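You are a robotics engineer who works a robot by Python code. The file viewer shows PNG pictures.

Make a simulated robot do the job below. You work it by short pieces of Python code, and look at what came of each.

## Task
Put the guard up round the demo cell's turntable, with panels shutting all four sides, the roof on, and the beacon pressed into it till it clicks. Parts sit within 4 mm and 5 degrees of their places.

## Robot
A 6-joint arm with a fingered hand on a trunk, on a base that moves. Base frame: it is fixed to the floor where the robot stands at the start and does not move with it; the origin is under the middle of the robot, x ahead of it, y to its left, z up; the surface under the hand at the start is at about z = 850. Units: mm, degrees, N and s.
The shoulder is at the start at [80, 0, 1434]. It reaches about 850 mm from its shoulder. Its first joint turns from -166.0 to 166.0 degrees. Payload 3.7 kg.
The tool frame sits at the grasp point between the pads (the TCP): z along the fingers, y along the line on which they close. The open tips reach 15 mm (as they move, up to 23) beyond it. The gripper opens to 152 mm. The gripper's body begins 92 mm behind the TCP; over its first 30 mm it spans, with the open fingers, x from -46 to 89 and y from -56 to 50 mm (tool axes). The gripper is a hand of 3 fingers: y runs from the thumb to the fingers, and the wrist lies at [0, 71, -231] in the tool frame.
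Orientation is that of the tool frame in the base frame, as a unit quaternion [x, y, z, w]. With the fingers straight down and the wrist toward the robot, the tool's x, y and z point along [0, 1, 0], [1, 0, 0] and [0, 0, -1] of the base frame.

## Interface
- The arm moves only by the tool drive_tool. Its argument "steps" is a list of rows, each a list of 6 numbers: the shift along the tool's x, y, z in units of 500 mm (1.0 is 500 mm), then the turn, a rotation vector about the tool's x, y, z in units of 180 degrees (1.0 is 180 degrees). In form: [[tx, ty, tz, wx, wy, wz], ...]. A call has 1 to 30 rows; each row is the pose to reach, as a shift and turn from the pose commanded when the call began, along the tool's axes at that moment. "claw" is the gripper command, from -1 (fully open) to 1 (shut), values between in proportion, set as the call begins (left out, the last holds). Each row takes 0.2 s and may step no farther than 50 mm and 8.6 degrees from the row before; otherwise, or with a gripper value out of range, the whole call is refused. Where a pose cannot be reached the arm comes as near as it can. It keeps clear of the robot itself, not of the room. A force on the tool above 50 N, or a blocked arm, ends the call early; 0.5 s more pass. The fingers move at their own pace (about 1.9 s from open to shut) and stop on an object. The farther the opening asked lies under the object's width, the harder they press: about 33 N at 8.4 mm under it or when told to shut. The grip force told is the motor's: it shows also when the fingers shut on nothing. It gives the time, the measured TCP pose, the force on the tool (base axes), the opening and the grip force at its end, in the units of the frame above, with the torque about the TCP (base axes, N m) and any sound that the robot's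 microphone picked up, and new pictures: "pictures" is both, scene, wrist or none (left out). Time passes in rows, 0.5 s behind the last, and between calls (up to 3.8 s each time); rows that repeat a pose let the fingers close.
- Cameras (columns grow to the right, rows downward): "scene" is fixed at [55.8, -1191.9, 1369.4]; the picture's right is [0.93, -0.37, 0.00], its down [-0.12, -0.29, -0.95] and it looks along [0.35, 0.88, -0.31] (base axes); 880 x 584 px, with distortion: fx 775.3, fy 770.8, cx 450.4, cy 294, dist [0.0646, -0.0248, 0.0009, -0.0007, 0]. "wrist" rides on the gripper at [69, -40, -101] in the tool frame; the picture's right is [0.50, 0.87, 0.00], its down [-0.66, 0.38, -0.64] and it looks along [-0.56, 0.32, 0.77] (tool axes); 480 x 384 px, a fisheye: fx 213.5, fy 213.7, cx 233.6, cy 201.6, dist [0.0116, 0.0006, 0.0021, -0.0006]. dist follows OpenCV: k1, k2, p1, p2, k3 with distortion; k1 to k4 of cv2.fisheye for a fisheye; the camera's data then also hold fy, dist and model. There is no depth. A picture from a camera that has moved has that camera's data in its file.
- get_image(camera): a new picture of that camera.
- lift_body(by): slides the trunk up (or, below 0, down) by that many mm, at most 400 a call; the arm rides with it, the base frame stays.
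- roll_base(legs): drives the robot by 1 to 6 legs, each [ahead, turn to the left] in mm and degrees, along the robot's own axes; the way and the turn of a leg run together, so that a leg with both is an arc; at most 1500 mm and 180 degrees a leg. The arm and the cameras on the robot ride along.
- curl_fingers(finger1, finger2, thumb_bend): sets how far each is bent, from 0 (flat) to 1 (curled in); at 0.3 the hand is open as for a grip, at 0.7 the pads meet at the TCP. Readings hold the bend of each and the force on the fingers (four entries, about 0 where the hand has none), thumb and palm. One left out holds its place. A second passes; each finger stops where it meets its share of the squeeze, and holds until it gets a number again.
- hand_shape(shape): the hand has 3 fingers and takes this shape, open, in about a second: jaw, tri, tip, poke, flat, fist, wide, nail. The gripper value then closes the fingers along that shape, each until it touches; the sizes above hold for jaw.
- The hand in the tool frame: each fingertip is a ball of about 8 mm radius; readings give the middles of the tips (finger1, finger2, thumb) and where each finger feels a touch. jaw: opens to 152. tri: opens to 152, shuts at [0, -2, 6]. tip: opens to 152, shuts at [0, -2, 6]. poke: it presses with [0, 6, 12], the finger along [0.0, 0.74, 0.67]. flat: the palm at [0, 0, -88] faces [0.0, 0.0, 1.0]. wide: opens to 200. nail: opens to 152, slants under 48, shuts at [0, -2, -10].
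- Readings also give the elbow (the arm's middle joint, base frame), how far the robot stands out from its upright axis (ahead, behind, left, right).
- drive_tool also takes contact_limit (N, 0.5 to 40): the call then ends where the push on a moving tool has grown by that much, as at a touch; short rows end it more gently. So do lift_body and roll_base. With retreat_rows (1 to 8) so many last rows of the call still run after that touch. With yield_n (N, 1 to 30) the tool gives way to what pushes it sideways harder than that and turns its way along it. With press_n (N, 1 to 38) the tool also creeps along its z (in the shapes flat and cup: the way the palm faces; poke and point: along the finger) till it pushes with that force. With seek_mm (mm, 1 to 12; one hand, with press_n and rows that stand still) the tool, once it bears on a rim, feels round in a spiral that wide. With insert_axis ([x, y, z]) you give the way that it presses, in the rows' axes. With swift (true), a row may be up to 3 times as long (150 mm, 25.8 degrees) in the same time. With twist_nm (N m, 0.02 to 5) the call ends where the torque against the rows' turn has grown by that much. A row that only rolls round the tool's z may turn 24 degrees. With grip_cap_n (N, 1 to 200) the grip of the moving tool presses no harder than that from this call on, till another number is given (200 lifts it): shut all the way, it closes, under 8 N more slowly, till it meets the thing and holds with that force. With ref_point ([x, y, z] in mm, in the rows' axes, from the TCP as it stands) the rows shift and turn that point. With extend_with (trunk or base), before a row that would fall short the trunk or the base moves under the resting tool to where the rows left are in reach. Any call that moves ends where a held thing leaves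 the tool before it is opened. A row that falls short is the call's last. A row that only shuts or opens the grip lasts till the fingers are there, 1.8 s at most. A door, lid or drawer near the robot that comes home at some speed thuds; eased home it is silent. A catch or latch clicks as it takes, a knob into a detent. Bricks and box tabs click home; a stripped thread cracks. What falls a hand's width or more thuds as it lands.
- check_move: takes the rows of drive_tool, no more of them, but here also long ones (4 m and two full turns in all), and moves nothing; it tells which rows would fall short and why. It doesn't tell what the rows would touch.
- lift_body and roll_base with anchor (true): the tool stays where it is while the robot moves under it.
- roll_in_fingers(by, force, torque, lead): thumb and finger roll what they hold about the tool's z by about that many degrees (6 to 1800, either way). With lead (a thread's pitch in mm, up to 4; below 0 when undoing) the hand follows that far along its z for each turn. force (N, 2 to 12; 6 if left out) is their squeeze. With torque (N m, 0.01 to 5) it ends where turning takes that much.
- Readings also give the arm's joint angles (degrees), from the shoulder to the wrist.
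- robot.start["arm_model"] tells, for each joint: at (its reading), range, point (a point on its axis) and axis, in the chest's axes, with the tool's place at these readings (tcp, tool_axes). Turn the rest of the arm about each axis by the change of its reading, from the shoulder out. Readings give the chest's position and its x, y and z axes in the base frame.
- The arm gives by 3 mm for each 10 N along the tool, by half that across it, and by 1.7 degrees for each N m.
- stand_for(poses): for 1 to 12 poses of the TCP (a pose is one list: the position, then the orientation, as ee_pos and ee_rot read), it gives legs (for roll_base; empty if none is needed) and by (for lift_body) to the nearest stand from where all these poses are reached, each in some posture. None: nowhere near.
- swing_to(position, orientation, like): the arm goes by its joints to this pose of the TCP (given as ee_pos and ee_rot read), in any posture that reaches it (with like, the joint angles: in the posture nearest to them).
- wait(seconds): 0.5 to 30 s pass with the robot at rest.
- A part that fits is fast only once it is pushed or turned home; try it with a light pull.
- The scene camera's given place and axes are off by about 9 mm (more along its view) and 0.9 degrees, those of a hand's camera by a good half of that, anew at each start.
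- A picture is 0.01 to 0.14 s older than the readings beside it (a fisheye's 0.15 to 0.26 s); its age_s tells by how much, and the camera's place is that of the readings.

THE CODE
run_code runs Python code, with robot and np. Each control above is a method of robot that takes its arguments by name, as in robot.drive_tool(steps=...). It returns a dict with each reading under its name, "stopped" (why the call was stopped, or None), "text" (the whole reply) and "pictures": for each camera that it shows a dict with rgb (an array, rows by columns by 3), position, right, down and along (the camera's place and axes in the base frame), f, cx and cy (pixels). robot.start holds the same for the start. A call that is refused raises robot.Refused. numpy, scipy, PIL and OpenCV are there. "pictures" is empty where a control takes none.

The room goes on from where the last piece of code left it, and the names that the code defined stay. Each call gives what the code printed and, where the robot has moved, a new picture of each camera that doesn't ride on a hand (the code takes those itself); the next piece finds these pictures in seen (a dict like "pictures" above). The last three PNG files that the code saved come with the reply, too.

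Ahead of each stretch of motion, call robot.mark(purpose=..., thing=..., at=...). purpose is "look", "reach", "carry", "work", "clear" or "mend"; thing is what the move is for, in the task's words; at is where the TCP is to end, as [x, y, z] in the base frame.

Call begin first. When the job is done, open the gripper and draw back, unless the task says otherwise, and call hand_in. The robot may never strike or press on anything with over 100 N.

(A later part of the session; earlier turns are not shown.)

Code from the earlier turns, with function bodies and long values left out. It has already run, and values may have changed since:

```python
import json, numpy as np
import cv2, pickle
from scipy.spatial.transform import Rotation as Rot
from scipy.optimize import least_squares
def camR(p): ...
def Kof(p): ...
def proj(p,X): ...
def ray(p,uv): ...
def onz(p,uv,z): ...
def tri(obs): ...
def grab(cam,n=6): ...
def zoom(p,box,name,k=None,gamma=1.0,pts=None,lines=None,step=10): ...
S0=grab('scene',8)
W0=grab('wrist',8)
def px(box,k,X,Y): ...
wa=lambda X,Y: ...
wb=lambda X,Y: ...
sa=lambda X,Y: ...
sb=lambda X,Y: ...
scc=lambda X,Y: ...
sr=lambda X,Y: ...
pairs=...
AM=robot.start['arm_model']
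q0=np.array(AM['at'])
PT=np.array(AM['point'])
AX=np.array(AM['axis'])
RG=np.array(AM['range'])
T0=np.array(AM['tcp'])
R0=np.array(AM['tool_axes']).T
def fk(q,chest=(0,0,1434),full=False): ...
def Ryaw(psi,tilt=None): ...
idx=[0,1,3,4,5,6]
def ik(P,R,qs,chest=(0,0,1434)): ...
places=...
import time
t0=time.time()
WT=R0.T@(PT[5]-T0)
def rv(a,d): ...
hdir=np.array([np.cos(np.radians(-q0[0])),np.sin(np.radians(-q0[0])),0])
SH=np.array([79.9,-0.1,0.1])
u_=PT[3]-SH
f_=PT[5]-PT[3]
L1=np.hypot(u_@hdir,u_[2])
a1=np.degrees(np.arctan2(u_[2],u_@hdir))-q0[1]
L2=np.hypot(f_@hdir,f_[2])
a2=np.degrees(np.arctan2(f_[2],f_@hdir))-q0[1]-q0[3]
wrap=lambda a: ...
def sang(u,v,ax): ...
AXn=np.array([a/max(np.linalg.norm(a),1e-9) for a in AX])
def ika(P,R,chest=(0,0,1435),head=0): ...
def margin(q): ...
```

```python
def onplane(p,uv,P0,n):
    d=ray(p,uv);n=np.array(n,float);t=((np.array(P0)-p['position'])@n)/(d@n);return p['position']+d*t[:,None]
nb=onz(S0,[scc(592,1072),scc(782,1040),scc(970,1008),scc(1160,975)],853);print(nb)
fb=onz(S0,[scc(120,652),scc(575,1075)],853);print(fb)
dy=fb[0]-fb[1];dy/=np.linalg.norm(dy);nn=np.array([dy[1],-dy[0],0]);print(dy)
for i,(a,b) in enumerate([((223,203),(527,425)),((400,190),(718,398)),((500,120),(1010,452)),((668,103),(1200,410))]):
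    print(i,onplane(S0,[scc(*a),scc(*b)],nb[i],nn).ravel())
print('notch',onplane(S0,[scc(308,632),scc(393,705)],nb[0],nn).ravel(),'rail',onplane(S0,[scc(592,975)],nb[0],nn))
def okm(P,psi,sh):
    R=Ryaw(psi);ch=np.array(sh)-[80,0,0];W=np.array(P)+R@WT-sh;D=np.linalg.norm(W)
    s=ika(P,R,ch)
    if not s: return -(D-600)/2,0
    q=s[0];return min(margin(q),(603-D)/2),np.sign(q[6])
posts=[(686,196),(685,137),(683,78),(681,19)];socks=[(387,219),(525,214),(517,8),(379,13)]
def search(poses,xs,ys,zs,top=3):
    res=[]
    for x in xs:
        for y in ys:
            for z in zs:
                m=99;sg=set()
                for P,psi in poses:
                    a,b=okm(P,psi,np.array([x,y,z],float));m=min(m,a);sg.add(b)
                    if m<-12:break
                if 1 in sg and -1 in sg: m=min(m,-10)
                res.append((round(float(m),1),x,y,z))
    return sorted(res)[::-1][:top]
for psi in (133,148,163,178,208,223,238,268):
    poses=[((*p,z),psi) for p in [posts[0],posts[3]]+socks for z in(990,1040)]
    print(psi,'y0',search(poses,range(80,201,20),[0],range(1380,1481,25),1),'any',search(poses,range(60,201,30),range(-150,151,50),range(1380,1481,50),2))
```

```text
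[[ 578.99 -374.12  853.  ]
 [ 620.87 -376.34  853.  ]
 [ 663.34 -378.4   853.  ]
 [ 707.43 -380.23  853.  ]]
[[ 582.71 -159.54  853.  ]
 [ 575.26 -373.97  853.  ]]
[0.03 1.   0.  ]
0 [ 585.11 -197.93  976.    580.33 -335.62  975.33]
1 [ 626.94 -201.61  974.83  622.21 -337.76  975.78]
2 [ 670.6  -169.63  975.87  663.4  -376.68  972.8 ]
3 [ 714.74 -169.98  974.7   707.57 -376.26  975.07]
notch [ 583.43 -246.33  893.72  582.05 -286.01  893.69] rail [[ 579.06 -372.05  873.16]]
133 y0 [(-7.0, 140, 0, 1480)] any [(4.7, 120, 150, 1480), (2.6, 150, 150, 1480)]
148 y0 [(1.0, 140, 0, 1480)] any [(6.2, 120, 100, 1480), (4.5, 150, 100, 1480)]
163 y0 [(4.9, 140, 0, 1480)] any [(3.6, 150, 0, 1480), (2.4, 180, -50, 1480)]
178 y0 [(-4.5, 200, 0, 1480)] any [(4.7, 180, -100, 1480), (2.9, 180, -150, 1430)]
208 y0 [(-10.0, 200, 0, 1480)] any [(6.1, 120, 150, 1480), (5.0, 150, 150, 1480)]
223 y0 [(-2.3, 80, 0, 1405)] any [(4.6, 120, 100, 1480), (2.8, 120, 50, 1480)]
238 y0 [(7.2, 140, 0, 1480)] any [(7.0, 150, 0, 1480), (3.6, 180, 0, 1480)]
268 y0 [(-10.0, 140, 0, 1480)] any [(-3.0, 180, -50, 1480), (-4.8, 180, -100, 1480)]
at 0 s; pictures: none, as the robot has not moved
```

```python
def region(poses,name,xs=range(-80,281,40),ys=range(250,-451,-50),zs=(1480,1430,1380,1330)):
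    print(name);print('   y\\x',' '.join(f'{x:4d}' for x in xs))
    for y in ys:
        r=[search(poses,[x],[y],zs,1)[0][0] for x in xs]
        if max(r)>0: print(f'{y:6d}',' '.join(f'{int(v):4d}' if v>0 else '   .' for v in r))
pk=lambda i,psi:[(((582,624,667,711)[i],-271,z),psi) for z in(962,1010)]
N=(456,216);Sx=(448,10);Wn=(383,116);E=(521,111)
pl=lambda p,psi:[((*p,z),psi) for z in(990,1125)]
region(pk(0,178)+pk(1,178)+pl(N,268)+pl(Sx,268),'short 178->268')
region(pk(0,178)+pk(1,178)+pl(N,88)+pl(Sx,88),'short 178->88')
region(pk(2,178)+pk(3,178)+pl(Wn,178)+pl(E,178),'long 178')
region(pk(2,238)+pk(3,238)+pl(Wn,238)+pl(E,238),'long 238')
region(pk(2,178)+pk(3,178),'long pick 178')
region(pl(Wn,178)+pl(E,178),'long place 178')
region(pl(N,268)+pl(Sx,268),'short place 268')
region(pl(N,88)+pl(Sx,88),'short place 88')
```

```text
short 178->268
   y\x  -80  -40    0   40   80  120  160  200  240  280
  -150    .    .    .    0    .    .    .    .    .    .
short 178->88
   y\x  -80  -40    0   40   80  120  160  200  240  280
long 178
   y\x  -80  -40    0   40   80  120  160  200  240  280
  -350    .    .    .    .    .    2    3    4    2    .
  -400    .    .    .    .    .    .    1    2    3    1
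  -450    .    .    .    .    .    .    .    .    .    0
long 238
   y\x  -80  -40    0   40   80  120  160  200  240  280
long pick 178
   y\x  -80  -40    0   40   80  120  160  200  240  280
   150    .    .    .    .    .    .    .    .    3   16
   100    .    .    .    .    .    .    .    6   20   24
    50    .    .    .    .    .    .    5   21   24   28
     0    .    .    .    .    .    0   16   18   21   26
   -50    .    .    .    .    .   11   13   16   19   20
  -100    .    .    .    .    1    7    9   12   12   13
  -150    .    .    .    .    1    3    5    5    6    7
  -200    .    .    .    .    .    .    .    .    .    0
  -350    .    .    .    .    2    3    4    4    5    5
  -400    .    .    .    .    5    8   11   11   11   12
  -450    .    .    .    .    .   10   15   17   18   19
long place 178
   y\x  -80  -40    0   40   80  120  160  200  240  280
   250    2    4    4    4    4    1    .    .    .    .
    50    0    0    .    .    .    .    .    .    .    .
     0    3    5    4    4    3    0    .    .    .    .
   -50    5   10   10    7    3    0    .    .    .    .
  -100    4    9   12    8    4    0    .    .    .    .
  -150    0    5   10    9    5    1    .    .    .    .
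  -200    .    3    7   11    7    3    .    .    .    .
  -250    .    .    2    8   10    6    2    .    .    .
  -300    .    .    .    2    4    6    5    1    .    .
  -350    .    .    .    .    .    3    4    6    2    .
  -400    .    .    .    .    .    .    1    2    3    1
  -450    .    .    .    .    .    .    .    .    .    0
short place 268
   y\x  -80  -40    0   40   80  120  160  200  240  280
    50    1    .    .    .    .    .    .    .    .    .
   -50    .    0    .    .    .    .    .    .    .    .
  -100    .    .    0    .    .    .    .    .    .    .
  -150    .    .    1    0    .    .    .    .    .    .
  -200    .    .    .    2    2    0    .    .    .    .
  -250    .    .    .    .    0    5    3    2    1    1
  -300    .    .    .    .    .    2    4    6    5    5
  -350    .    .    .    .    .    .    .    3    2    7
short place 88
   y\x  -80  -40    0   40   80  120  160  200  240  280
at 0 s; pictures: none, as the robot has not moved
```

```python
def Rt(psi,t=0,p=0): return Ryaw(psi)@rv(np.array([0,1.,0]),t)@rv(np.array([1.,0,0]),p)
def okm(P,psi,sh):
    R=Rt(*psi) if isinstance(psi,tuple) else Ryaw(psi)
    ch=np.array(sh)-[80,0,0];W=np.array(P)+R@WT-sh;D=np.linalg.norm(W)
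    s=ika(P,R,ch)
    if not s: return -(D-600)/2,0
    q=s[0];return min(margin(q),(603-D)/2),np.sign(q[6])
for t in (12,20,28):
    region(pk(0,(178,t))+pk(1,(178,t))+pl(N,(268,t))+pl(Sx,(268,t)),f'short t={t}',xs=range(-40,201,30),ys=range(100,-201,-50))
for psi in (178,163,238):
    region([((*p,z),psi) for p in [posts[0],posts[3]]+socks for z in(990,1040)],f'posts {psi}',xs=range(80,231,15),ys=range(100,-201,-25),zs=(1480,1455,1430,1405))
```

```text
short t=12
   y\x  -40  -10   20   50   80  110  140  170  200
  -100    .    .    .    1    .    .    .    .    .
  -150    .    .    .    .    0    1    0    .    .
short t=20
   y\x  -40  -10   20   50   80  110  140  170  200
   -50    .    .    .    .    0    .    .    .    .
  -100    .    .    .    .    2    3    2    .    .
  -150    .    .    .    .    .    .    .    0    .
short t=28
   y\x  -40  -10   20   50   80  110  140  170  200
     0    .    .    .    .    2    0    .    .    .
   -50    .    .    .    .    2    5    .    .    .
  -100    .    .    .    .    1    .    0    .    .
posts 178
   y\x   80   95  110  125  140  155  170  185  200  215  230
   -50    .    .    0    1    2    2    2    0    .    .    .
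   -75    .    .    .    1    3    4    3    2    0    .    .
  -100    .    .    .    .    1    3    3    4    2    1    0
  -125    .    .    .    .    .    1    2    2    5    4    3
  -150    .    .    .    .    .    .    .    2    4    6    6
  -175    .    .    .    .    .    .    .    .    0    3    3
  -200    .    .    .    .    .    .    .    .    .    .    0
posts 163
   y\x   80   95  110  125  140  155  170  185  200  215  230
    50    0    1    1    1    1    1    0    .    .    .    .
    25    1    3    5    6    4    2    0    .    .    .    .
     0    .    0    1    3    4    2    1    .    .    .    .
   -25    .    .    1    2    3    3    2    0    .    .    .
   -50    .    .    .    1    3    4    3    1    0    .    .
   -75    .    .    .    .    0    2    4    3    1    .    .
  -100    .    .    .    .    .    .    1    3    2    0    .
  -125    .    .    .    .    .    .    .    0    1    1    .
  -150    .    .    .    .    .    .    .    .    .    .    0
posts 238
   y\x   80   95  110  125  140  155  170  185  200  215  230
    50    .    .    .    1    0    .    .    .    .    .    .
    25    .    .    0    4    3    3    2    1    1    0    .
     0    .    .    0    2    7    6    4    3    0    .    .
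   -25    .    .    0    3    4    3    1    .    .    .    .
   -50    .    .    .    2    1    0    .    .    .    .    .
   -75    .    .    .    0    .    .    .    .    .    .    .
at 0 s; pictures: none, as the robot has not moved
```

```python
zoom(W0,(0,0,200,240),'a.png',gamma=0.7,step=20)
zoom(S0,(0,0,480,584),'b.png',gamma=0.7,step=40)
print('front edge',onz(S0,[(265,244),(300,320),(350,420),(425,575)],850))
print('back edge',onz(S0,[(547,282),(670,358),(735,398)],850))
print('wrist edge',onz(W0,[(118,5),(105,42),(82,120)],850),onz(W0,[(360,192),(300,240)],850))
print('base',onz(W0,[(111,21),(85,29),(70,46),(70,102),(82,117),(102,32)],300))
```

```text
front edge [[ 339.27  843.32  850.  ]
 [ 308.01  226.16  850.  ]
 [ 291.56 -213.67  850.  ]
 [ 276.74 -568.2   850.  ]]
back edge [[ 870.32  268.03  850.  ]
 [ 855.36 -193.74  850.  ]
 [ 850.27 -356.95  850.  ]]
wrist edge [[308.21 330.98 850.  ]
 [310.91 269.7  850.  ]
 [304.02 123.   850.  ]] [[862.99 253.92 850.  ]
 [843.91  67.46 850.  ]]
base [[ -16.45  257.77  300.  ]
 [-132.82  194.56  300.  ]
 [-189.85  102.54  300.  ]
 [-118.39 -160.42  300.  ]
 [ -29.3  -212.12  300.  ]
 [ -39.74  202.44  300.  ]]
at 0 s; pictures: a.png, b.png
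```

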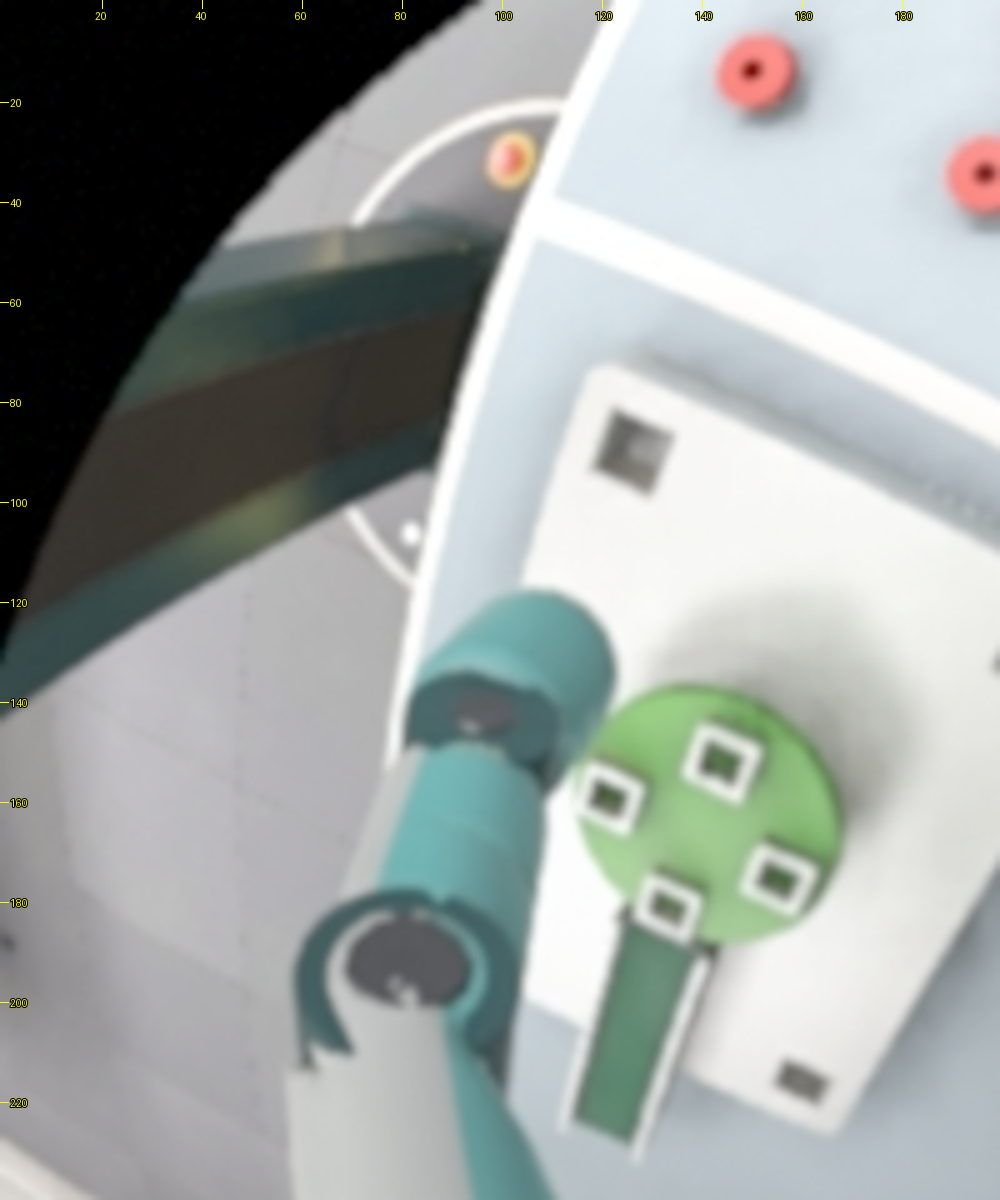

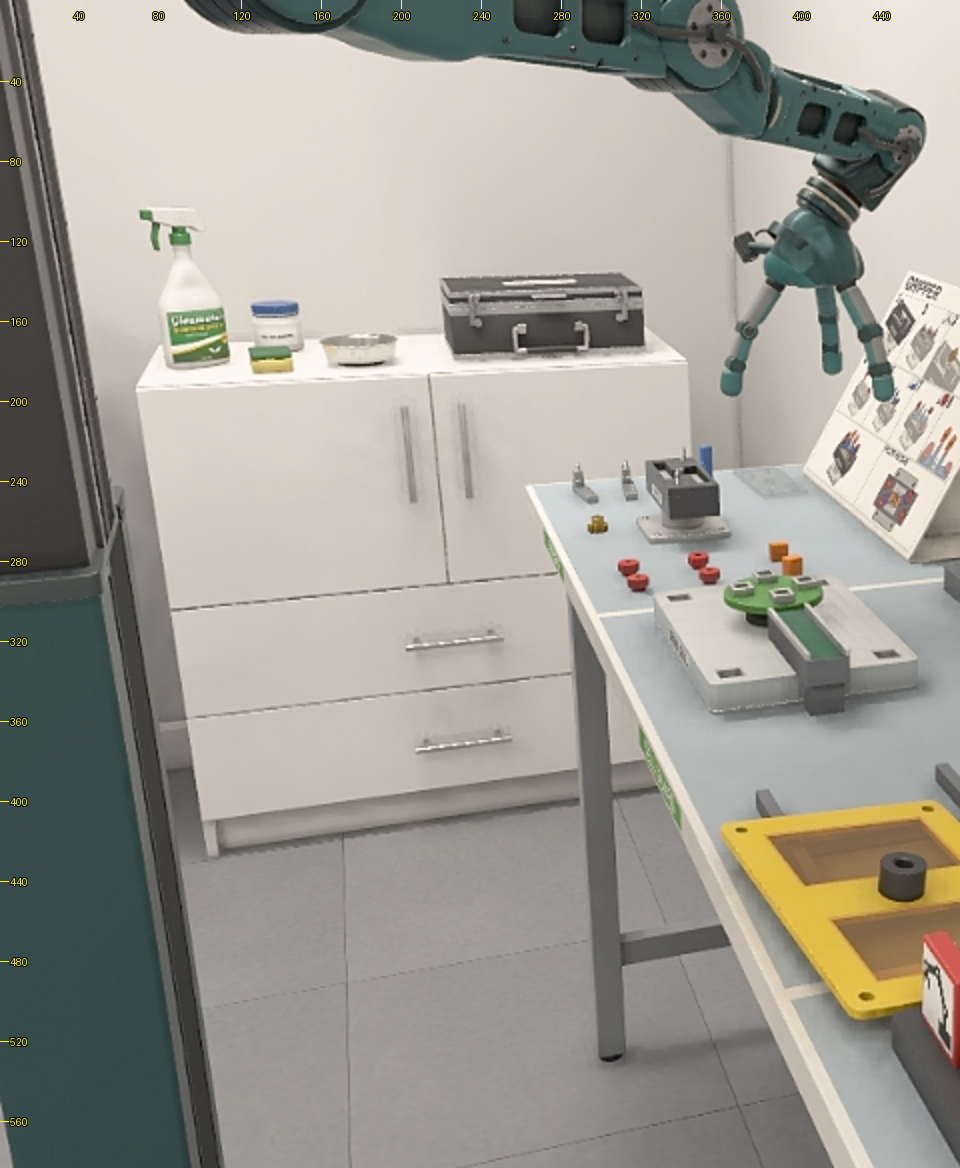

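```python
LAST=dict(robot.start); CMD=None; LOG=[]
def pose_of(r): return np.array(r['ee_pos'],float),Rot.from_quat(r['ee_rot']).as_matrix()
def yaw_of(R): return np.degrees(np.arctan2(R[1,1],R[0,1]))%360
def show(r,fing=False):
    global LAST; LAST=r; LOG.append({k:v for k,v in r.items() if k!='pictures'})
    P,R=pose_of(r)
    print(f"t={r['clock']} P={P} yaw={yaw_of(R):.1f} z={R[:,2].round(3).tolist()} F={r['ft_force']} T={r['ft_torque']} gap={r['finger_gap']} grip={r['finger_force']} stop={r['stopped']}")
    print('   q',r['joint angles'],'chest',r['chest position'],'base',r['robot x, y, heading'])
    if fing: print('   tips',r['fingertips'],'ff',r['finger forces'],'bend',r['bend'])
    known=set(robot.start.keys())
    ex={k:v for k,v in r.items() if k not in known}
    if ex: print('   ',ex)
    return r
def chest_of(r):
    a=np.array(r['chest axes']); return np.array(r['chest position']),np.degrees(np.arctan2(a[0,1],a[0,0]))
qa=np.array(LAST['joint angles'])
for P1,psi in (((560,130,1100),150),((560,130,1100),165),((580,150,1090),165)):
    qb=ika(P1,Ryaw(psi),(0,0,1480))[0]; print(P1,psi,qb, 'after', ika(P1,Ryaw(psi),(100,-36,1480),-40)[0])
for s in np.linspace(0,1,7):
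    p,R=fk(qa+(qb-qa)*s,np.array([0,0,1480]));print(p,R[:,2],round(yaw_of(R)))
print('cart',onz(W0,[(47,245),(20,295),(62,265)],800))
```

```text
(560, 130, 1100) 150 [ -21.55   32.83    0.     91.43  -30.4   -95.79 -139.41] after [ -76.82   28.59    0.     99.4   -37.88 -105.8  -131.16]
(560, 130, 1100) 165 [ -19.82   30.93    0.     95.04  -21.54  -91.31 -152.47] after [ -75.49   26.34    0.    103.53  -30.26 -100.22 -143.01]
(580, 150, 1090) 165 [ -21.31   34.16    0.     86.5   -22.41  -86.85 -149.33] after [ -76.11   29.58    0.     95.11  -30.2   -95.98 -139.95]
[ 538.63  261.46 1122.18] [-0. -0. -1.] 0
[ 587.34  296.63 1105.77] [ 0.16  0.3  -0.94] 22
[ 608.31  316.23 1103.16] [ 0.17  0.52 -0.84] 49
[ 606.17  312.47 1100.51] [ 0.07  0.61 -0.79] 84
[ 593.58  281.77 1092.18] [-0.05  0.54 -0.84] 118
[ 583.21  225.46 1084.03] [-0.08  0.33 -0.94] 144
[ 579.98  149.92 1089.99] [ 0.  0. -1.] 165
cart [[  108.98  -531.93   800.  ]
 [ -619.72 -2136.23   800.  ]
 [  169.16  -664.35   800.  ]]
at 0 s; pictures: none, as the robot has not moved
```

```python
Ps,Rs=pose_of(robot.start)
CAM_t=Rs.T@(W0['position']-Ps); CAM_R=camR(W0)@Rs
print(CAM_t,CAM_R)
def vcam(P,R):
    p=dict(W0);p['position']=np.array(P)+R@CAM_t;M=CAM_R@R.T;p['right'],p['down'],p['along']=M;return p
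mask=np.zeros((384,480),np.uint8)
for poly in ([(82,135),(95,118),(120,120),(124,145),(108,165),(105,220),(138,320),(150,350),(80,350),(58,215),(58,185),(78,165)],[(222,258),(244,256),(250,345),(218,345)],[(346,135),(360,118),(388,130),(392,170),(412,190),(410,240),(385,350),(318,350),(362,210),(358,165)],[(0,384),(70,384),(80,345),(385,340),(400,384)]):
    cv2.fillPoly(mask,[np.array(poly,np.int32)],255)
dm=cv2.distanceTransform(255-mask,cv2.DIST_L2,3)
def vis(P,R,X):
    uv=proj(vcam(P,R),X);o=[]
    for u,v in uv:
        if not(5<u<475 and 5<v<379) or np.hypot(u-238,v-192)>235:o.append(-1)
        else:o.append(min(dm[int(v),int(u)],v,30))
    return np.array(o)
feat=[(*s,880) for s in socks]+[(*p,1010) for p in posts]+[(*p,880) for p in posts]
res=[]
for x in range(520,641,20):
    for y in range(60,241,20):
        for psi in(140,150,160,170):
            v=vis((x,y,1100),Ryaw(psi),feat);s=ika((x,y,1100),Ryaw(psi),(0,0,1480))
            if s and margin(s[0])>5: res.append((np.minimum(v,15)[:8].sum()+.3*np.minimum(v,15)[8:].sum(),x,y,psi,v.round()))
for r in sorted(res,key=lambda r:-r[0])[:10]:print(r)
```

```text
[  69.84  -38.76 -100.76] [[ 0.5   0.87  0.  ]
 [-0.66  0.38 -0.65]
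 [-0.56  0.32  0.76]]
(np.float64(138.0), 580, 60, 150, array([30., 30., 30., 30., 30., 30., 16., 19., 30., 30., 30., 30.]))
(np.float64(138.0), 600, 60, 150, array([21., 30., 30., 30., 30., 30., 30., 30., 30., 30., 30., 30.]))
(np.float64(138.0), 600, 80, 150, array([18., 30., 30., 30., 30., 30., 25., 30., 30., 30., 30., 30.]))
(np.float64(138.0), 600, 80, 160, array([30., 30., 30., 21., 30., 30., 26., 30., 30., 30., 30., 30.]))
(np.float64(138.0), 600, 100, 150, array([15., 30., 30., 30., 30., 30., 24., 30., 30., 30., 30., 30.]))
(np.float64(138.0), 600, 100, 160, array([30., 30., 30., 30., 30., 27., 30., 30., 30., 30., 30., 30.]))
(np.float64(138.0), 600, 120, 160, array([26., 30., 30., 30., 30., 21., 30., 19., 30., 30., 30., 30.]))
(np.float64(138.0), 620, 80, 160, array([28., 30., 30., 21., 30., 30., 30., 30., 30., 30., 30., 30.]))
(np.float64(138.0), 620, 100, 160, array([23., 30., 30., 30., 30., 30., 30., 30., 30., 30., 30., 30.]))
(np.float64(138.0), 620, 120, 160, array([18., 30., 30., 30., 30., 30., 30., 20., 30., 30., 30., 30.]))
at 0 s; pictures: none, as the robot has not moved
```

```python
def quat(R): return Rot.from_matrix(R).as_quat().tolist()
VIEWS={}
def look(name,n=6):
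    w=grab('wrist',n); s=grab('scene',n); P,R=pose_of(LAST)
    VIEWS[name]=dict(w=w,s=s,P=P,R=R,r=LOG[-1] if LOG else None); return w,s
VIEWS['v0']=dict(w=W0,s=S0,P=Ps,R=Rs,r=robot.start)
P1=[600,120,1100];R1=Ryaw(160)
robot.mark(purpose='reach',thing='first guard post',at=P1)
show(robot.lift_body(by=44))
qb=ika(P1,R1,(0,0,1479))[0]
show(robot.swing_to(position=P1,orientation=quat(R1),like=qb.tolist()))
W1,S1=look('v1')
zoom(W1,(0,0,480,384),'a.png',k=3,step=20)
print({k:v for k,v in W1.items() if k!='rgb'})
```

```text
t=1.2 P=[ 539.   262.4 1119.8] yaw=360.0 z=[0.001, 0.001, -1.0] F=[-0.4, 0.7, -0.1] T=[-0.01, 0.03, 0.02] gap=151.8 grip=0.0 stop=None
   q [-26.3, 76.8, 0.0, 2.6, 18.3, -115.2, 28.8] chest [-0.1, 0.7, 1477.4] base [-0.1, -2.6, 0.0]
t=5.6 P=[ 600.   119.6 1100. ] yaw=159.9 z=[0.006, -0.001, -1.0] F=[0.2, 0.4, -0.2] T=[-0.01, 0.01, -0.02] gap=151.8 grip=0.0 stop=None
   q [-17.7, 36.8, 0.0, 83.9, -23.4, -87.3, -148.2] chest [-1.0, -0.5, 1479.1] base [-0.1, -2.6, 0.0]
{'position': array([ 614.6,   40.5, 1201.9]), 'right': array([-0.99, -0.17, -0.  ]), 'down': array([-0.13,  0.75,  0.64]), 'along': array([-0.11,  0.63, -0.77]), 'f': 213.5, 'cx': 233.6, 'cy': 201.6, 'fy': 213.7, 'dist': array([ 0.01,  0.  ,  0.  , -0.  ]), 'model': 'fisheye', 'age_s': 0.189}
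at 6 s; pictures: scene, a.png
```

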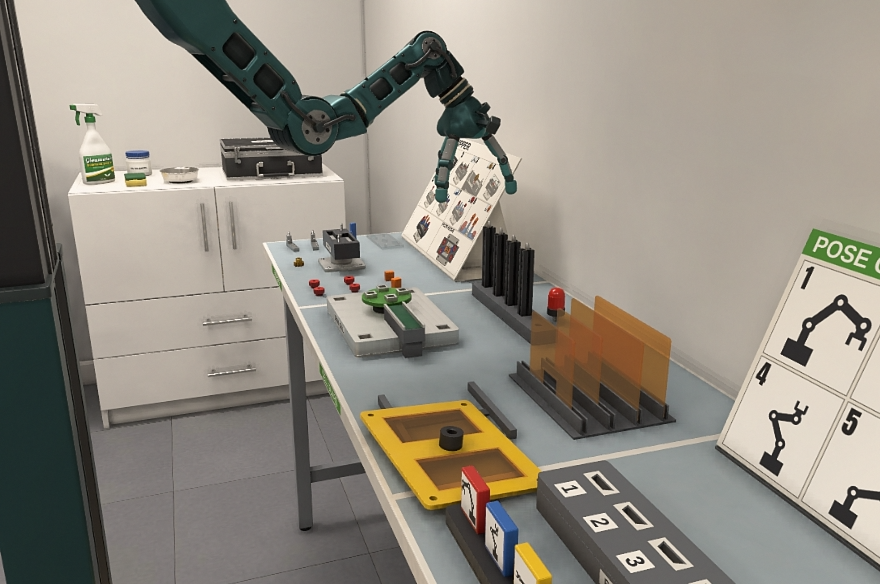

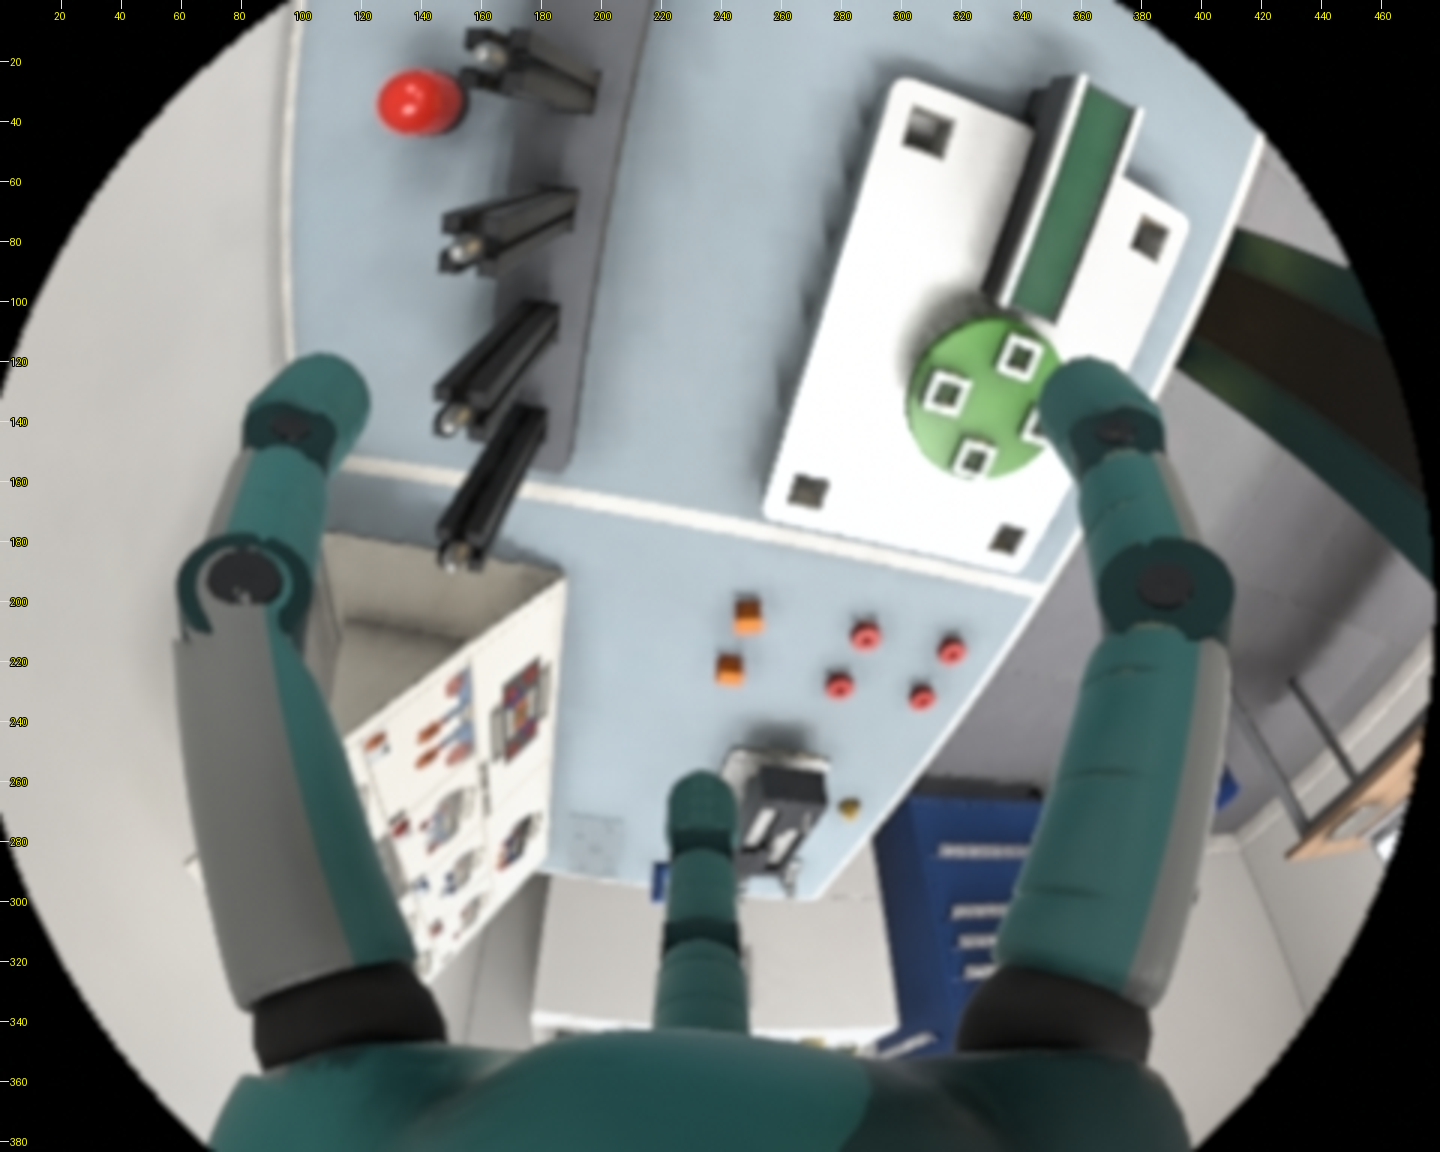

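```python
zoom(W1,(115,0,225,105),'a.png',gamma=0.55,k=12)
zoom(W1,(125,90,225,200),'b.png',gamma=0.55,k=11)
zoom(W1,(245,15,405,200),'c.png',k=7)
```

```text
at 6 s; pictures: a.png, b.png, c.png
```

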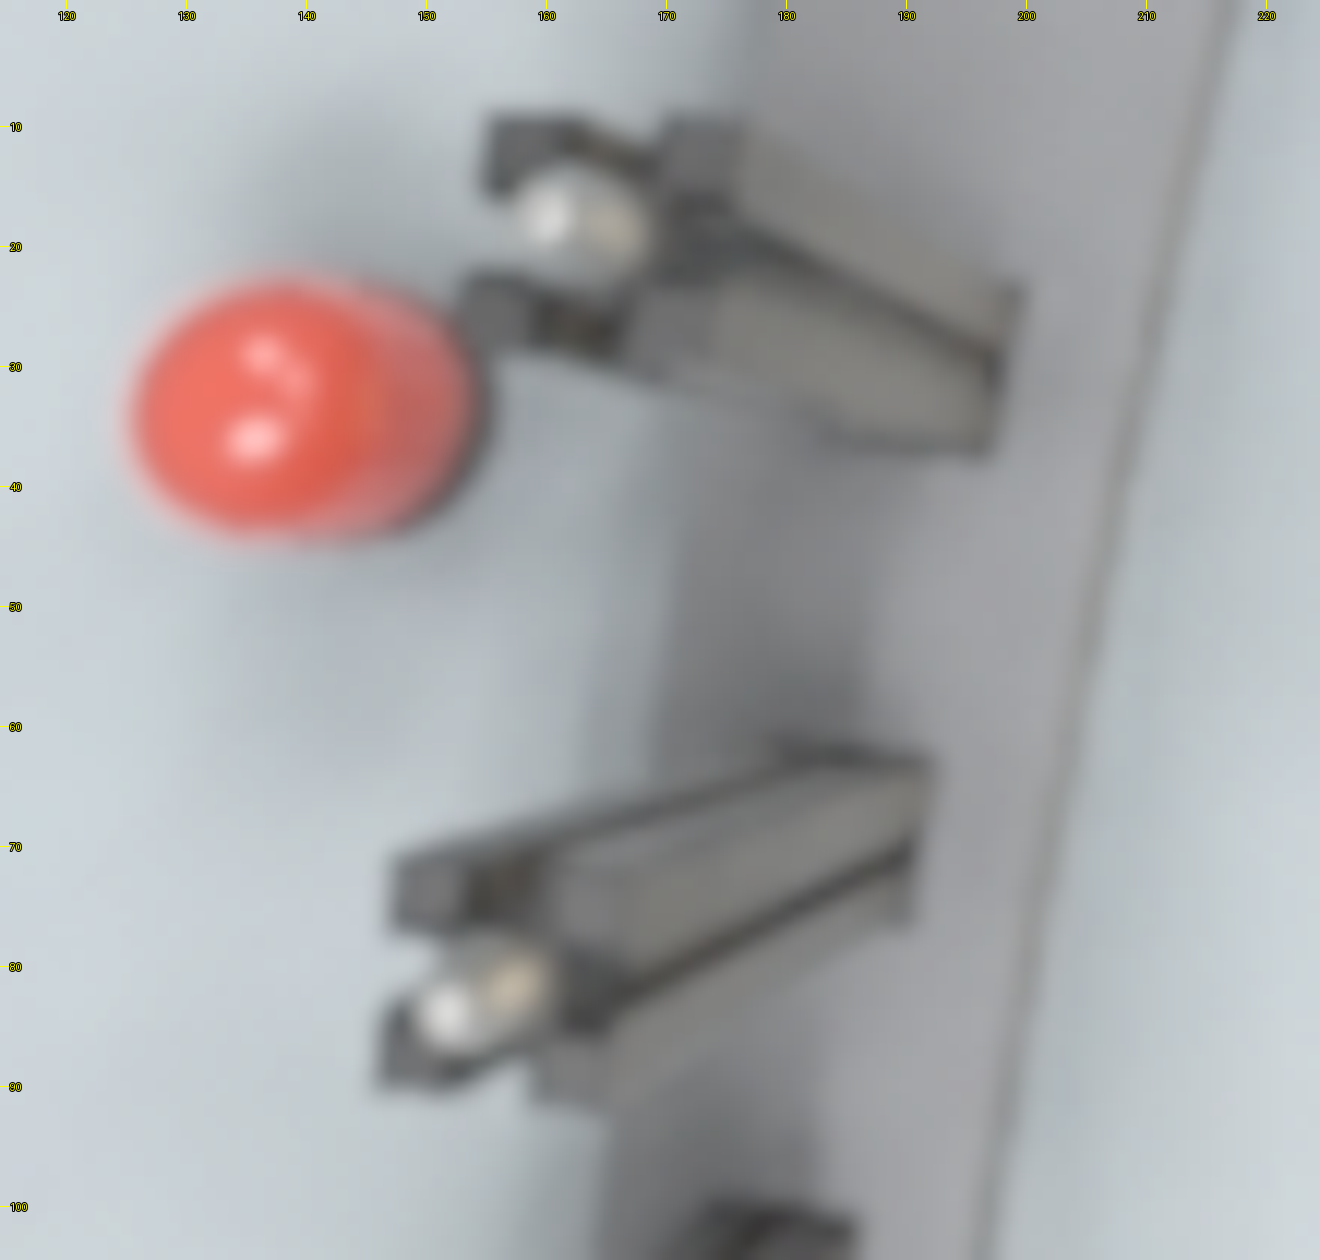

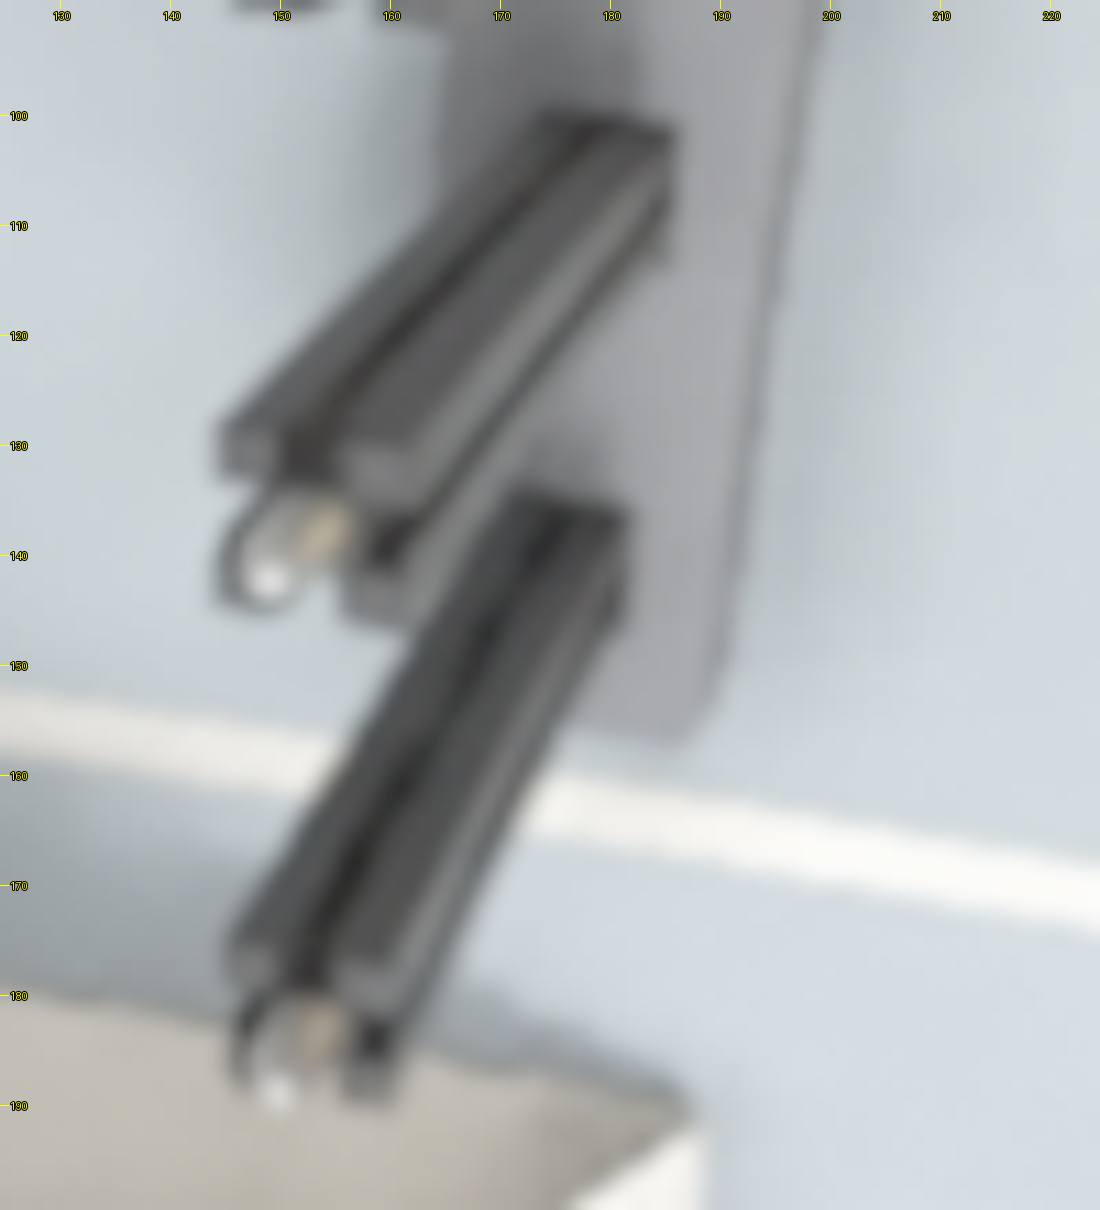

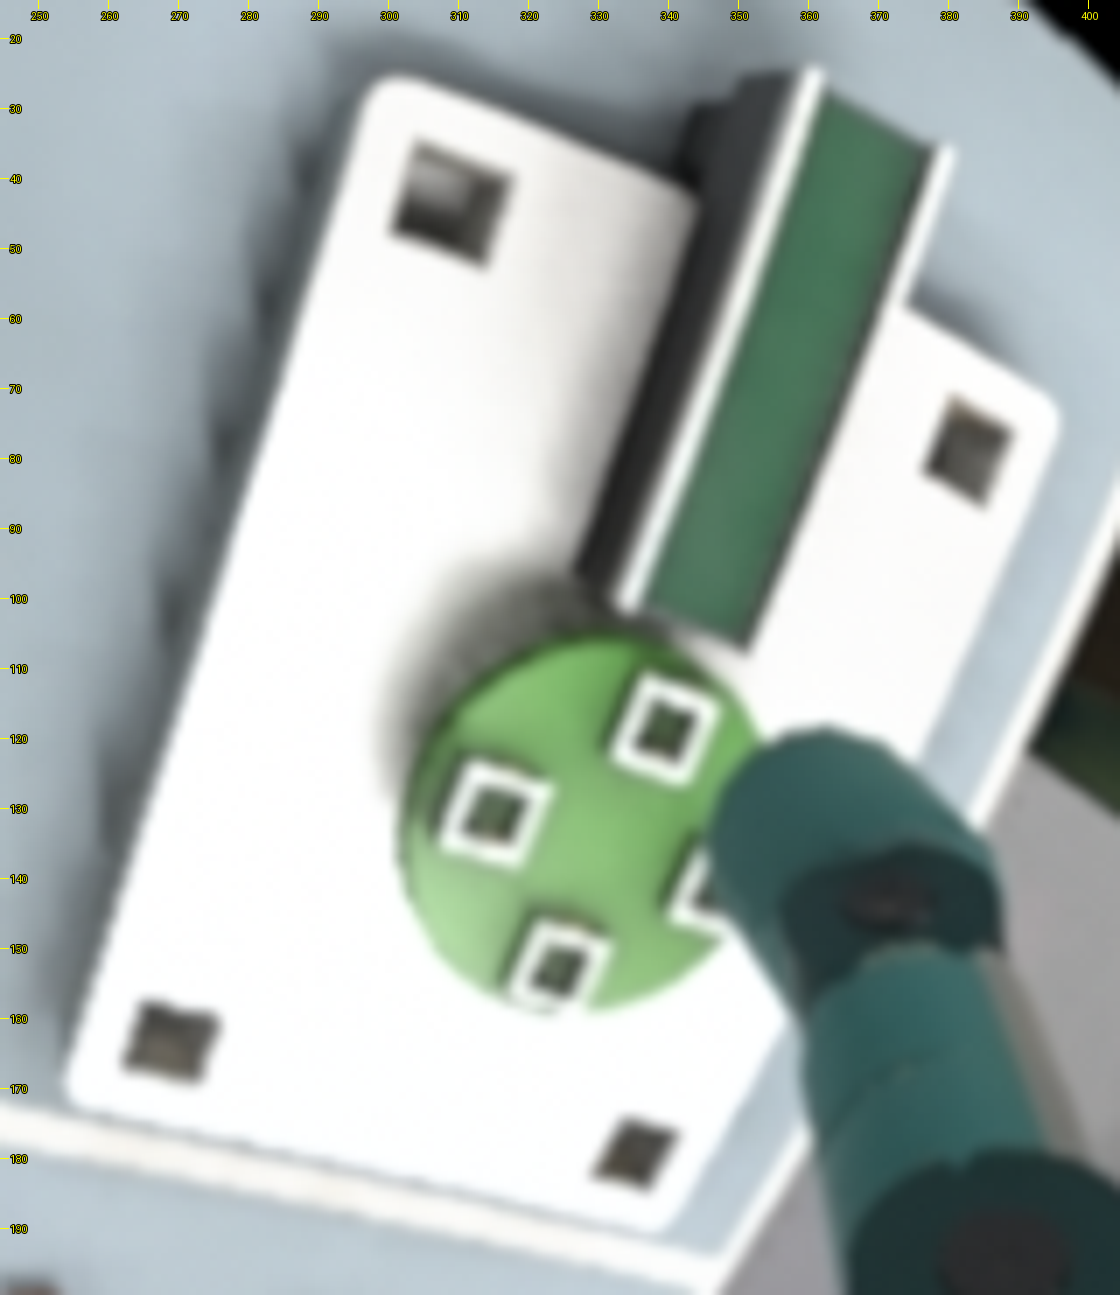

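```python
from scipy import ndimage as ndi
def blob(p,uv,rad,fn,frac=0.5):
    u,v=uv;x0,y0=int(round(u-rad)),int(round(v-rad));x0=max(x0,0);y0=max(y0,0)
    a=p['rgb'][y0:y0+2*rad+1,x0:x0+2*rad+1].astype(np.float32);K=8
    a=cv2.resize(a,None,fx=K,fy=K,interpolation=cv2.INTER_CUBIC);g=fn(a)
    bg=np.median(np.r_[g[0],g[-1],g[:,0],g[:,-1]]);fg=np.percentile(g,92)
    m=ndi.binary_fill_holes(g>bg+frac*(fg-bg));L,n=ndi.label(m)
    cy,cx=int((v-y0+.5)*K),int((u-x0+.5)*K);l=L[cy,cx]
    if l==0:l=np.argmax(np.bincount(L.ravel())[1:])+1
    ys,xs=np.nonzero(L==l);return np.array([x0+(xs.mean()+.5)/K-.5,y0+(ys.mean()+.5)/K-.5])
dark=lambda a:-a.mean(2); red=lambda a:a[...,0]-a[...,1]; org=lambda a:a[...,0]-a[...,2]
w1a=lambda X,Y:px((115,0),12,X,Y);w1b=lambda X,Y:px((125,90),11,X,Y);w1c=lambda X,Y:px((245,15),7,X,Y)
OBS=[]  # (view,cam,name,uv,sigma)
def ob(v,c,n,uv,s=0.4): OBS.append((v,c,n,np.array(uv,float),s))
for n,uv in dict(A=wa(219,183),B=wa(709,425),C=wa(423,938)).items(): b=blob(W0,uv,11,dark,.35);print(n,b-uv);ob('v0','w',n,b,.25)
for n,uv in dict(C=w1c(451,204),D=w1c(968,451),B=w1c(171,1041),A=w1c(636,1154)).items(): b=blob(W1,uv,11 if n=='C' else 9,dark,.35);print(n,b-uv);ob('v1','w',n,b,.25)
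for n,uv in dict(A=sb(197,230),C=sb(1026,455),D=sb(400,532)).items(): b=blob(S0,uv,8,dark,.35);print(n,b-uv);ob('v0','s',n,b,.25)
for n,(a,b,c) in dict(nN=(wa(327,556),sb(541,132),w1c(559,966)),nE=(wa(395,693),sb(703,156),w1c(496,814)),nS=(wa(262,729),sb(606,208),w1c(665,729))).items():
    ob('v0','w',n,a,.5);ob('v0','s',n,b,.4);ob('v1','w',n,c,.5)
# post top centres and pin tips
for n,(a,b,c) in dict(pin1=(wb(880,748),sa(233,50),w1b(279,1094)),pin2=(wb(655,922),sa(330,102),w1b(268,580)),pin3=(wb(463,1060),sa(430,162),w1a(444,1014)),pin4=(None,sa(537,226),w1a(545,217))).items():
    if a is not None: ob('v0','w',n,a,.8)
    ob('v0','s',n,b,.5);ob('v1','w',n,c,.6)
# socket rims in the holder: corner toward -x,+y and -x,-y
ob('v0','w','h1NW',wb(742,218),.6);ob('v1','w','h1NW',w1b(625,632),.8)
ob('v0','w','h2NW',wb(575,398),.6);ob('v1','w','h2NW',w1b(670,268),.6)
ob('v0','w','h3NW',wb(428,556),.6);ob('v1','w','h3NW',w1a(915,930),.6)
ob('v0','w','h4NW',wb(300,690),.6);ob('v1','w','h4NW',w1a(993,462),.6)
ob('v0','w','h1SW',wb(684,282),.6);ob('v1','w','h1SW',w1b(632,508),.6);ob('v0','s','h1SW',sa(200,580),.6)
ob('v0','w','h2SW',wb(524,456),.6);ob('v1','w','h2SW',w1b(680,120),.6);ob('v0','s','h2SW',sa(288,650),.6)
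ob('v0','w','h3SW',wb(385,600),.6);ob('v1','w','h3SW',w1a(938,750),.6);ob('v0','s','h3SW',sa(386,727),.6)
ob('v1','w','h4SW',w1a(1030,280),.6);ob('v0','s','h4SW',sa(490,810),.6)
for n,(a,b,c) in dict(o1=((254,67),(395.5,282),(249,205)),o2=((276,36),(388.5,275),(243,222))).items():
    ob('v0','w',n,blob(W0,a,13,org),.6);ob('v1','w',n,blob(W1,c,9,org),.6)
for n,(a,b,c) in dict(r1=((151,14),(318.5,290.5),(316,216)),r2=((197,35),(354,287),(288,211))).items():
    ob('v0','w',n,blob(W0,a,12,red),.4);ob('v1','w',n,blob(W1,c,8,red),.4);ob('v0','s',n,b,.6)
CAL=np.zeros(12)
def cal(p,c,x=None):
    x=CAL if x is None else x; d=x[:6] if c=='w' else x[6:12]
    M=camR(p);q=dict(p);q['position']=p['position']+M.T@d[:3];M2=Rot.from_rotvec(np.radians(d[3:])).as_matrix()@M;q['right'],q['down'],q['along']=M2;return q
KNOWN={}
def BA(verbose=True):
    global CAL,PTS,COV
    names=sorted({o[2] for o in OBS}-set(KNOWN));names=[n for n in names if sum(o[2]==n for o in OBS)>1]
    X0=np.array([tri([(cal(VIEWS[v][c],c),uv) for v,c,m,uv,s in OBS if m==n])[0] for n in names])
    O=[o for o in OBS if o[2] in names or o[2] in KNOWN]
    def f(x,raw=False):
        X=dict(zip(names,x[12:].reshape(-1,3)));X.update(KNOWN);cs={};r=[]
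        for v,c,n,uv,s in O:
            if (v,c) not in cs: cs[v,c]=cal(VIEWS[v][c],c,x)
            r.append((proj(cs[v,c],X[n])[0]-uv)/(1 if raw else s))
        if raw:return r
        pri=np.r_[x[:3]/3,x[3:6]/.35,x[6:9]/7,x[9:12]/.6]
        z=[X[k][2] for k in 'ABCD'];e=[(X['A']+X['C']-X['B']-X['D'])/.15,(np.array(z)-np.mean(z))/.15,[(np.linalg.norm(X['A']-X['C'])-np.linalg.norm(X['B']-X['D']))/.2]]
        return np.r_[np.concatenate(r),pri,np.concatenate(e)]
    s=least_squares(f,np.r_[CAL,X0.ravel()],loss='soft_l1',f_scale=1.5);CAL=s.x[:12];PTS=dict(zip(names,s.x[12:].reshape(-1,3)))
    COV=np.linalg.inv(s.jac.T@s.jac);sd=np.sqrt(np.diag(COV))
    print('cal',CAL,'\nsd ',sd[:12])
    if verbose:
        for i,n in enumerate(names):print(n,PTS[n],'+-',sd[12+3*i:15+3*i])
    print('big res',[(o[0],o[1],o[2],r.round(1).tolist()) for o,r in zip(O,f(s.x,True)) if np.abs(r).max()>1.5*o[4]])
BA()
print('AB',np.linalg.norm(PTS['A']-PTS['B']),'AD',np.linalg.norm(PTS['A']-PTS['D']),np.degrees(np.arctan2(*(PTS['B']-PTS['A'])[[1,0]])))
```

```text
A [-0.09 -0.13]
B [-0.12  0.44]
C [0.02 0.17]
C [0.04 0.18]
D [-0.08  0.12]
B [-0.01  0.15]
A [-0.04  0.02]
A [0.16 0.14]
C [0.02 0.31]
D [0.15 0.15]
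cal [ 1.14 -1.15 -1.82  0.09  0.32  0.4  -0.76  3.39  0.17  0.3   0.03  0.14] 
sd  [0.99 2.14 2.43 0.13 0.18 0.2  5.68 4.57 6.74 0.15 0.21 0.16]
A [382.49 217.12 875.15] +- [0.99 0.89 3.5 ]
B [523.38 211.6  875.12] +- [0.39 0.4  3.5 ]
C [515.08   0.51 875.11] +- [0.89 1.02 3.49]
D [374.21   6.04 875.14] +- [1.29 1.28 3.49]
h1NW [678.91 206.51 874.26] +- [1.25 1.01 4.  ]
h1SW [678.85 185.79 873.27] +- [0.9  0.89 3.72]
h2NW [676.22 146.43 874.23] +- [1.04 0.94 3.9 ]
h2SW [676.3  124.78 873.53] +- [0.95 1.02 3.71]
h3NW [673.65  86.17 874.85] +- [1.14 1.07 3.99]
h3SW [673.43  64.07 873.11] +- [1.05 1.28 3.71]
h4NW [671.42  26.06 875.55] +- [1.23 1.31 4.14]
h4SW [670.08   2.8  874.08] +- [1.18 1.33 3.72]
nE [480.04 122.68 911.81] +- [0.82 0.86 3.48]
nN [451.03 153.48 911.84] +- [0.82 0.85 3.48]
nS [448.37  93.36 912.01] +- [0.92 0.98 3.46]
o1 [533.28 326.92 862.43] +- [0.94 1.08 4.16]
o2 [535.3  382.31 861.58] +- [1.08 1.44 4.37]
pin1 [ 688.75  196.45 1009.65] +- [0.96 1.16 3.39]
pin2 [ 687.22  136.11 1009.24] +- [0.88 1.   3.44]
pin3 [ 684.98   75.61 1008.97] +- [0.91 0.98 3.4 ]
pin4 [ 682.21   14.06 1009.28] +- [1.06 1.14 3.41]
r1 [366.56 333.22 858.9 ] +- [1.38 1.29 3.84]
r2 [442.05 330.44 858.48] +- [1.02 1.08 3.89]
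big res [('v0', 'w', 'pin1', [1.8, 0.6]), ('v0', 'w', 'h3SW', [-0.9, 0.3])]
AB 140.9992215920046 AD 211.24684258153567 -2.24155255486823
at 6 s; pictures: none, as the robot has not moved
```

```python
posts=[tuple(PTS[f'pin{i}'][:2]) for i in(1,2,3,4)];socks=[tuple(PTS[k][:2]) for k in 'ABCD']
Sc=cal(S0,'s');print('rack',onz(Sc,[scc(592,1072),scc(782,1040),scc(970,1008),scc(1160,975),scc(120,652)],853))
nb=onz(Sc,[scc(592,1072),scc(782,1040),scc(970,1008),scc(1160,975)],853)
fb=onz(Sc,[scc(120,652),scc(575,1075)],853);dy=fb[0]-fb[1];dy/=np.linalg.norm(dy);nn=np.array([dy[1],-dy[0],0]);print(dy)
for i,(a,b) in enumerate([((223,203),(527,425)),((400,190),(718,398)),((500,120),(1010,452)),((668,103),(1200,410))]):
    print(i,onplane(Sc,[scc(*a),scc(*b)],nb[i],nn).ravel())
N=(453,214);Sx=(444.6,3.3);Wn=(378.4,111.6);E=(519.2,106)
pk=lambda i,psi:[(((578,619,661,704)[i],-281,z),psi) for z in(965,1005)]
pl=lambda p,psi:[((*p,z),psi) for z in(988,1118)]
pp=[((*p,z),178) for p in [posts[0],posts[3]]+socks for z in(990,1030)]
for x in range(120,171,10):
    print(x,[(y,search(pp,[x],[y],[1480,1455],1)[0][0],[search(pk(0,(178,t))+pk(1,(178,t))+pl(N,(268,t))+pl(Sx,(268,t)),[x],[y],[1480],1)[0][0] for t in(20,26)]) for y in(-60,-75,-90,-105)])
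```

```text
rack [[ 568.98 -389.34  853.  ]
 [ 610.24 -391.44  853.  ]
 [ 652.09 -393.4   853.  ]
 [ 695.53 -395.12  853.  ]
 [ 571.16 -180.38  853.  ]]
[0.03 1.   0.  ]
0 [ 573.82 -216.94  973.87  570.05 -351.03  973.4 ]
1 [ 615.04 -220.32  972.67  611.32 -353.04  973.84]
2 [ 657.82 -188.99  973.59  652.15 -391.01  970.97]
3 [ 701.31 -189.14  972.38  695.66 -390.52  973.2 ]
120 [(-60, -4.2, [-0.2, 4.3]), (-75, -7.5, [1.3, 4.4]), (-90, -10.9, [2.7, 4.6]), (-105, -14.4, [4.0, 3.4])]
130 [(-60, 1.4, [-0.5, 2.5]), (-75, -1.9, [1.0, 2.6]), (-90, -6.9, [2.4, 2.8]), (-105, -10.5, [3.8, 3.2])]
140 [(-60, 2.6, [-0.8, 0.8]), (-75, 2.1, [0.7, 0.8]), (-90, -1.4, [2.2, 1.1]), (-105, -6.6, [3.6, 1.5])]
150 [(-60, 3.5, [-1.1, -0.9]), (-75, 2.5, [0.5, -0.9]), (-90, 2.5, [2.0, -0.6]), (-105, -1.2, [2.4, -0.2])]
160 [(-60, 3.5, [-1.3, -2.6]), (-75, 4.7, [-0.0, -2.6]), (-90, 2.4, [0.2, -2.3]), (-105, 2.6, [0.6, -1.9])]
170 [(-60, 3.4, [-1.8, -4.3]), (-75, 4.4, [-1.8, -4.2]), (-90, 5.0, [-1.5, -3.9]), (-105, 2.5, [-1.1, -3.5])]
at 6 s; pictures: none, as the robot has not moved
```

```python
robot.mark(purpose='reach',thing='first guard post',at=P1)
r=show(robot.roll_base(legs=[[98,-40]],anchor=True))
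ch,h=chest_of(r);print('shoulder',ch+80*np.array([np.cos(np.radians(h)),np.sin(np.radians(h)),0]),h)
W2,S2=look('v2')
zoom(W2,(0,0,480,384),'a.png',k=3,step=20)
```

```text
t=12.2 P=[ 602.8  116.3 1100.2] yaw=159.6 z=[0.0, 0.0, -1.0] F=[-0.4, -0.4, -0.7] T=[0.0, 0.0, 0.03] gap=151.8 grip=0.1 stop=None
   q [-70.9, 32.1, 0.0, 93.2, -30.1, -96.4, -140.5] chest [90.8, -33.8, 1479.1] base [89.1, -35.0, -40.4]
shoulder [ 151.76  -85.61 1479.1 ] -40.3601710473364
at 12 s; pictures: scene, a.png
```

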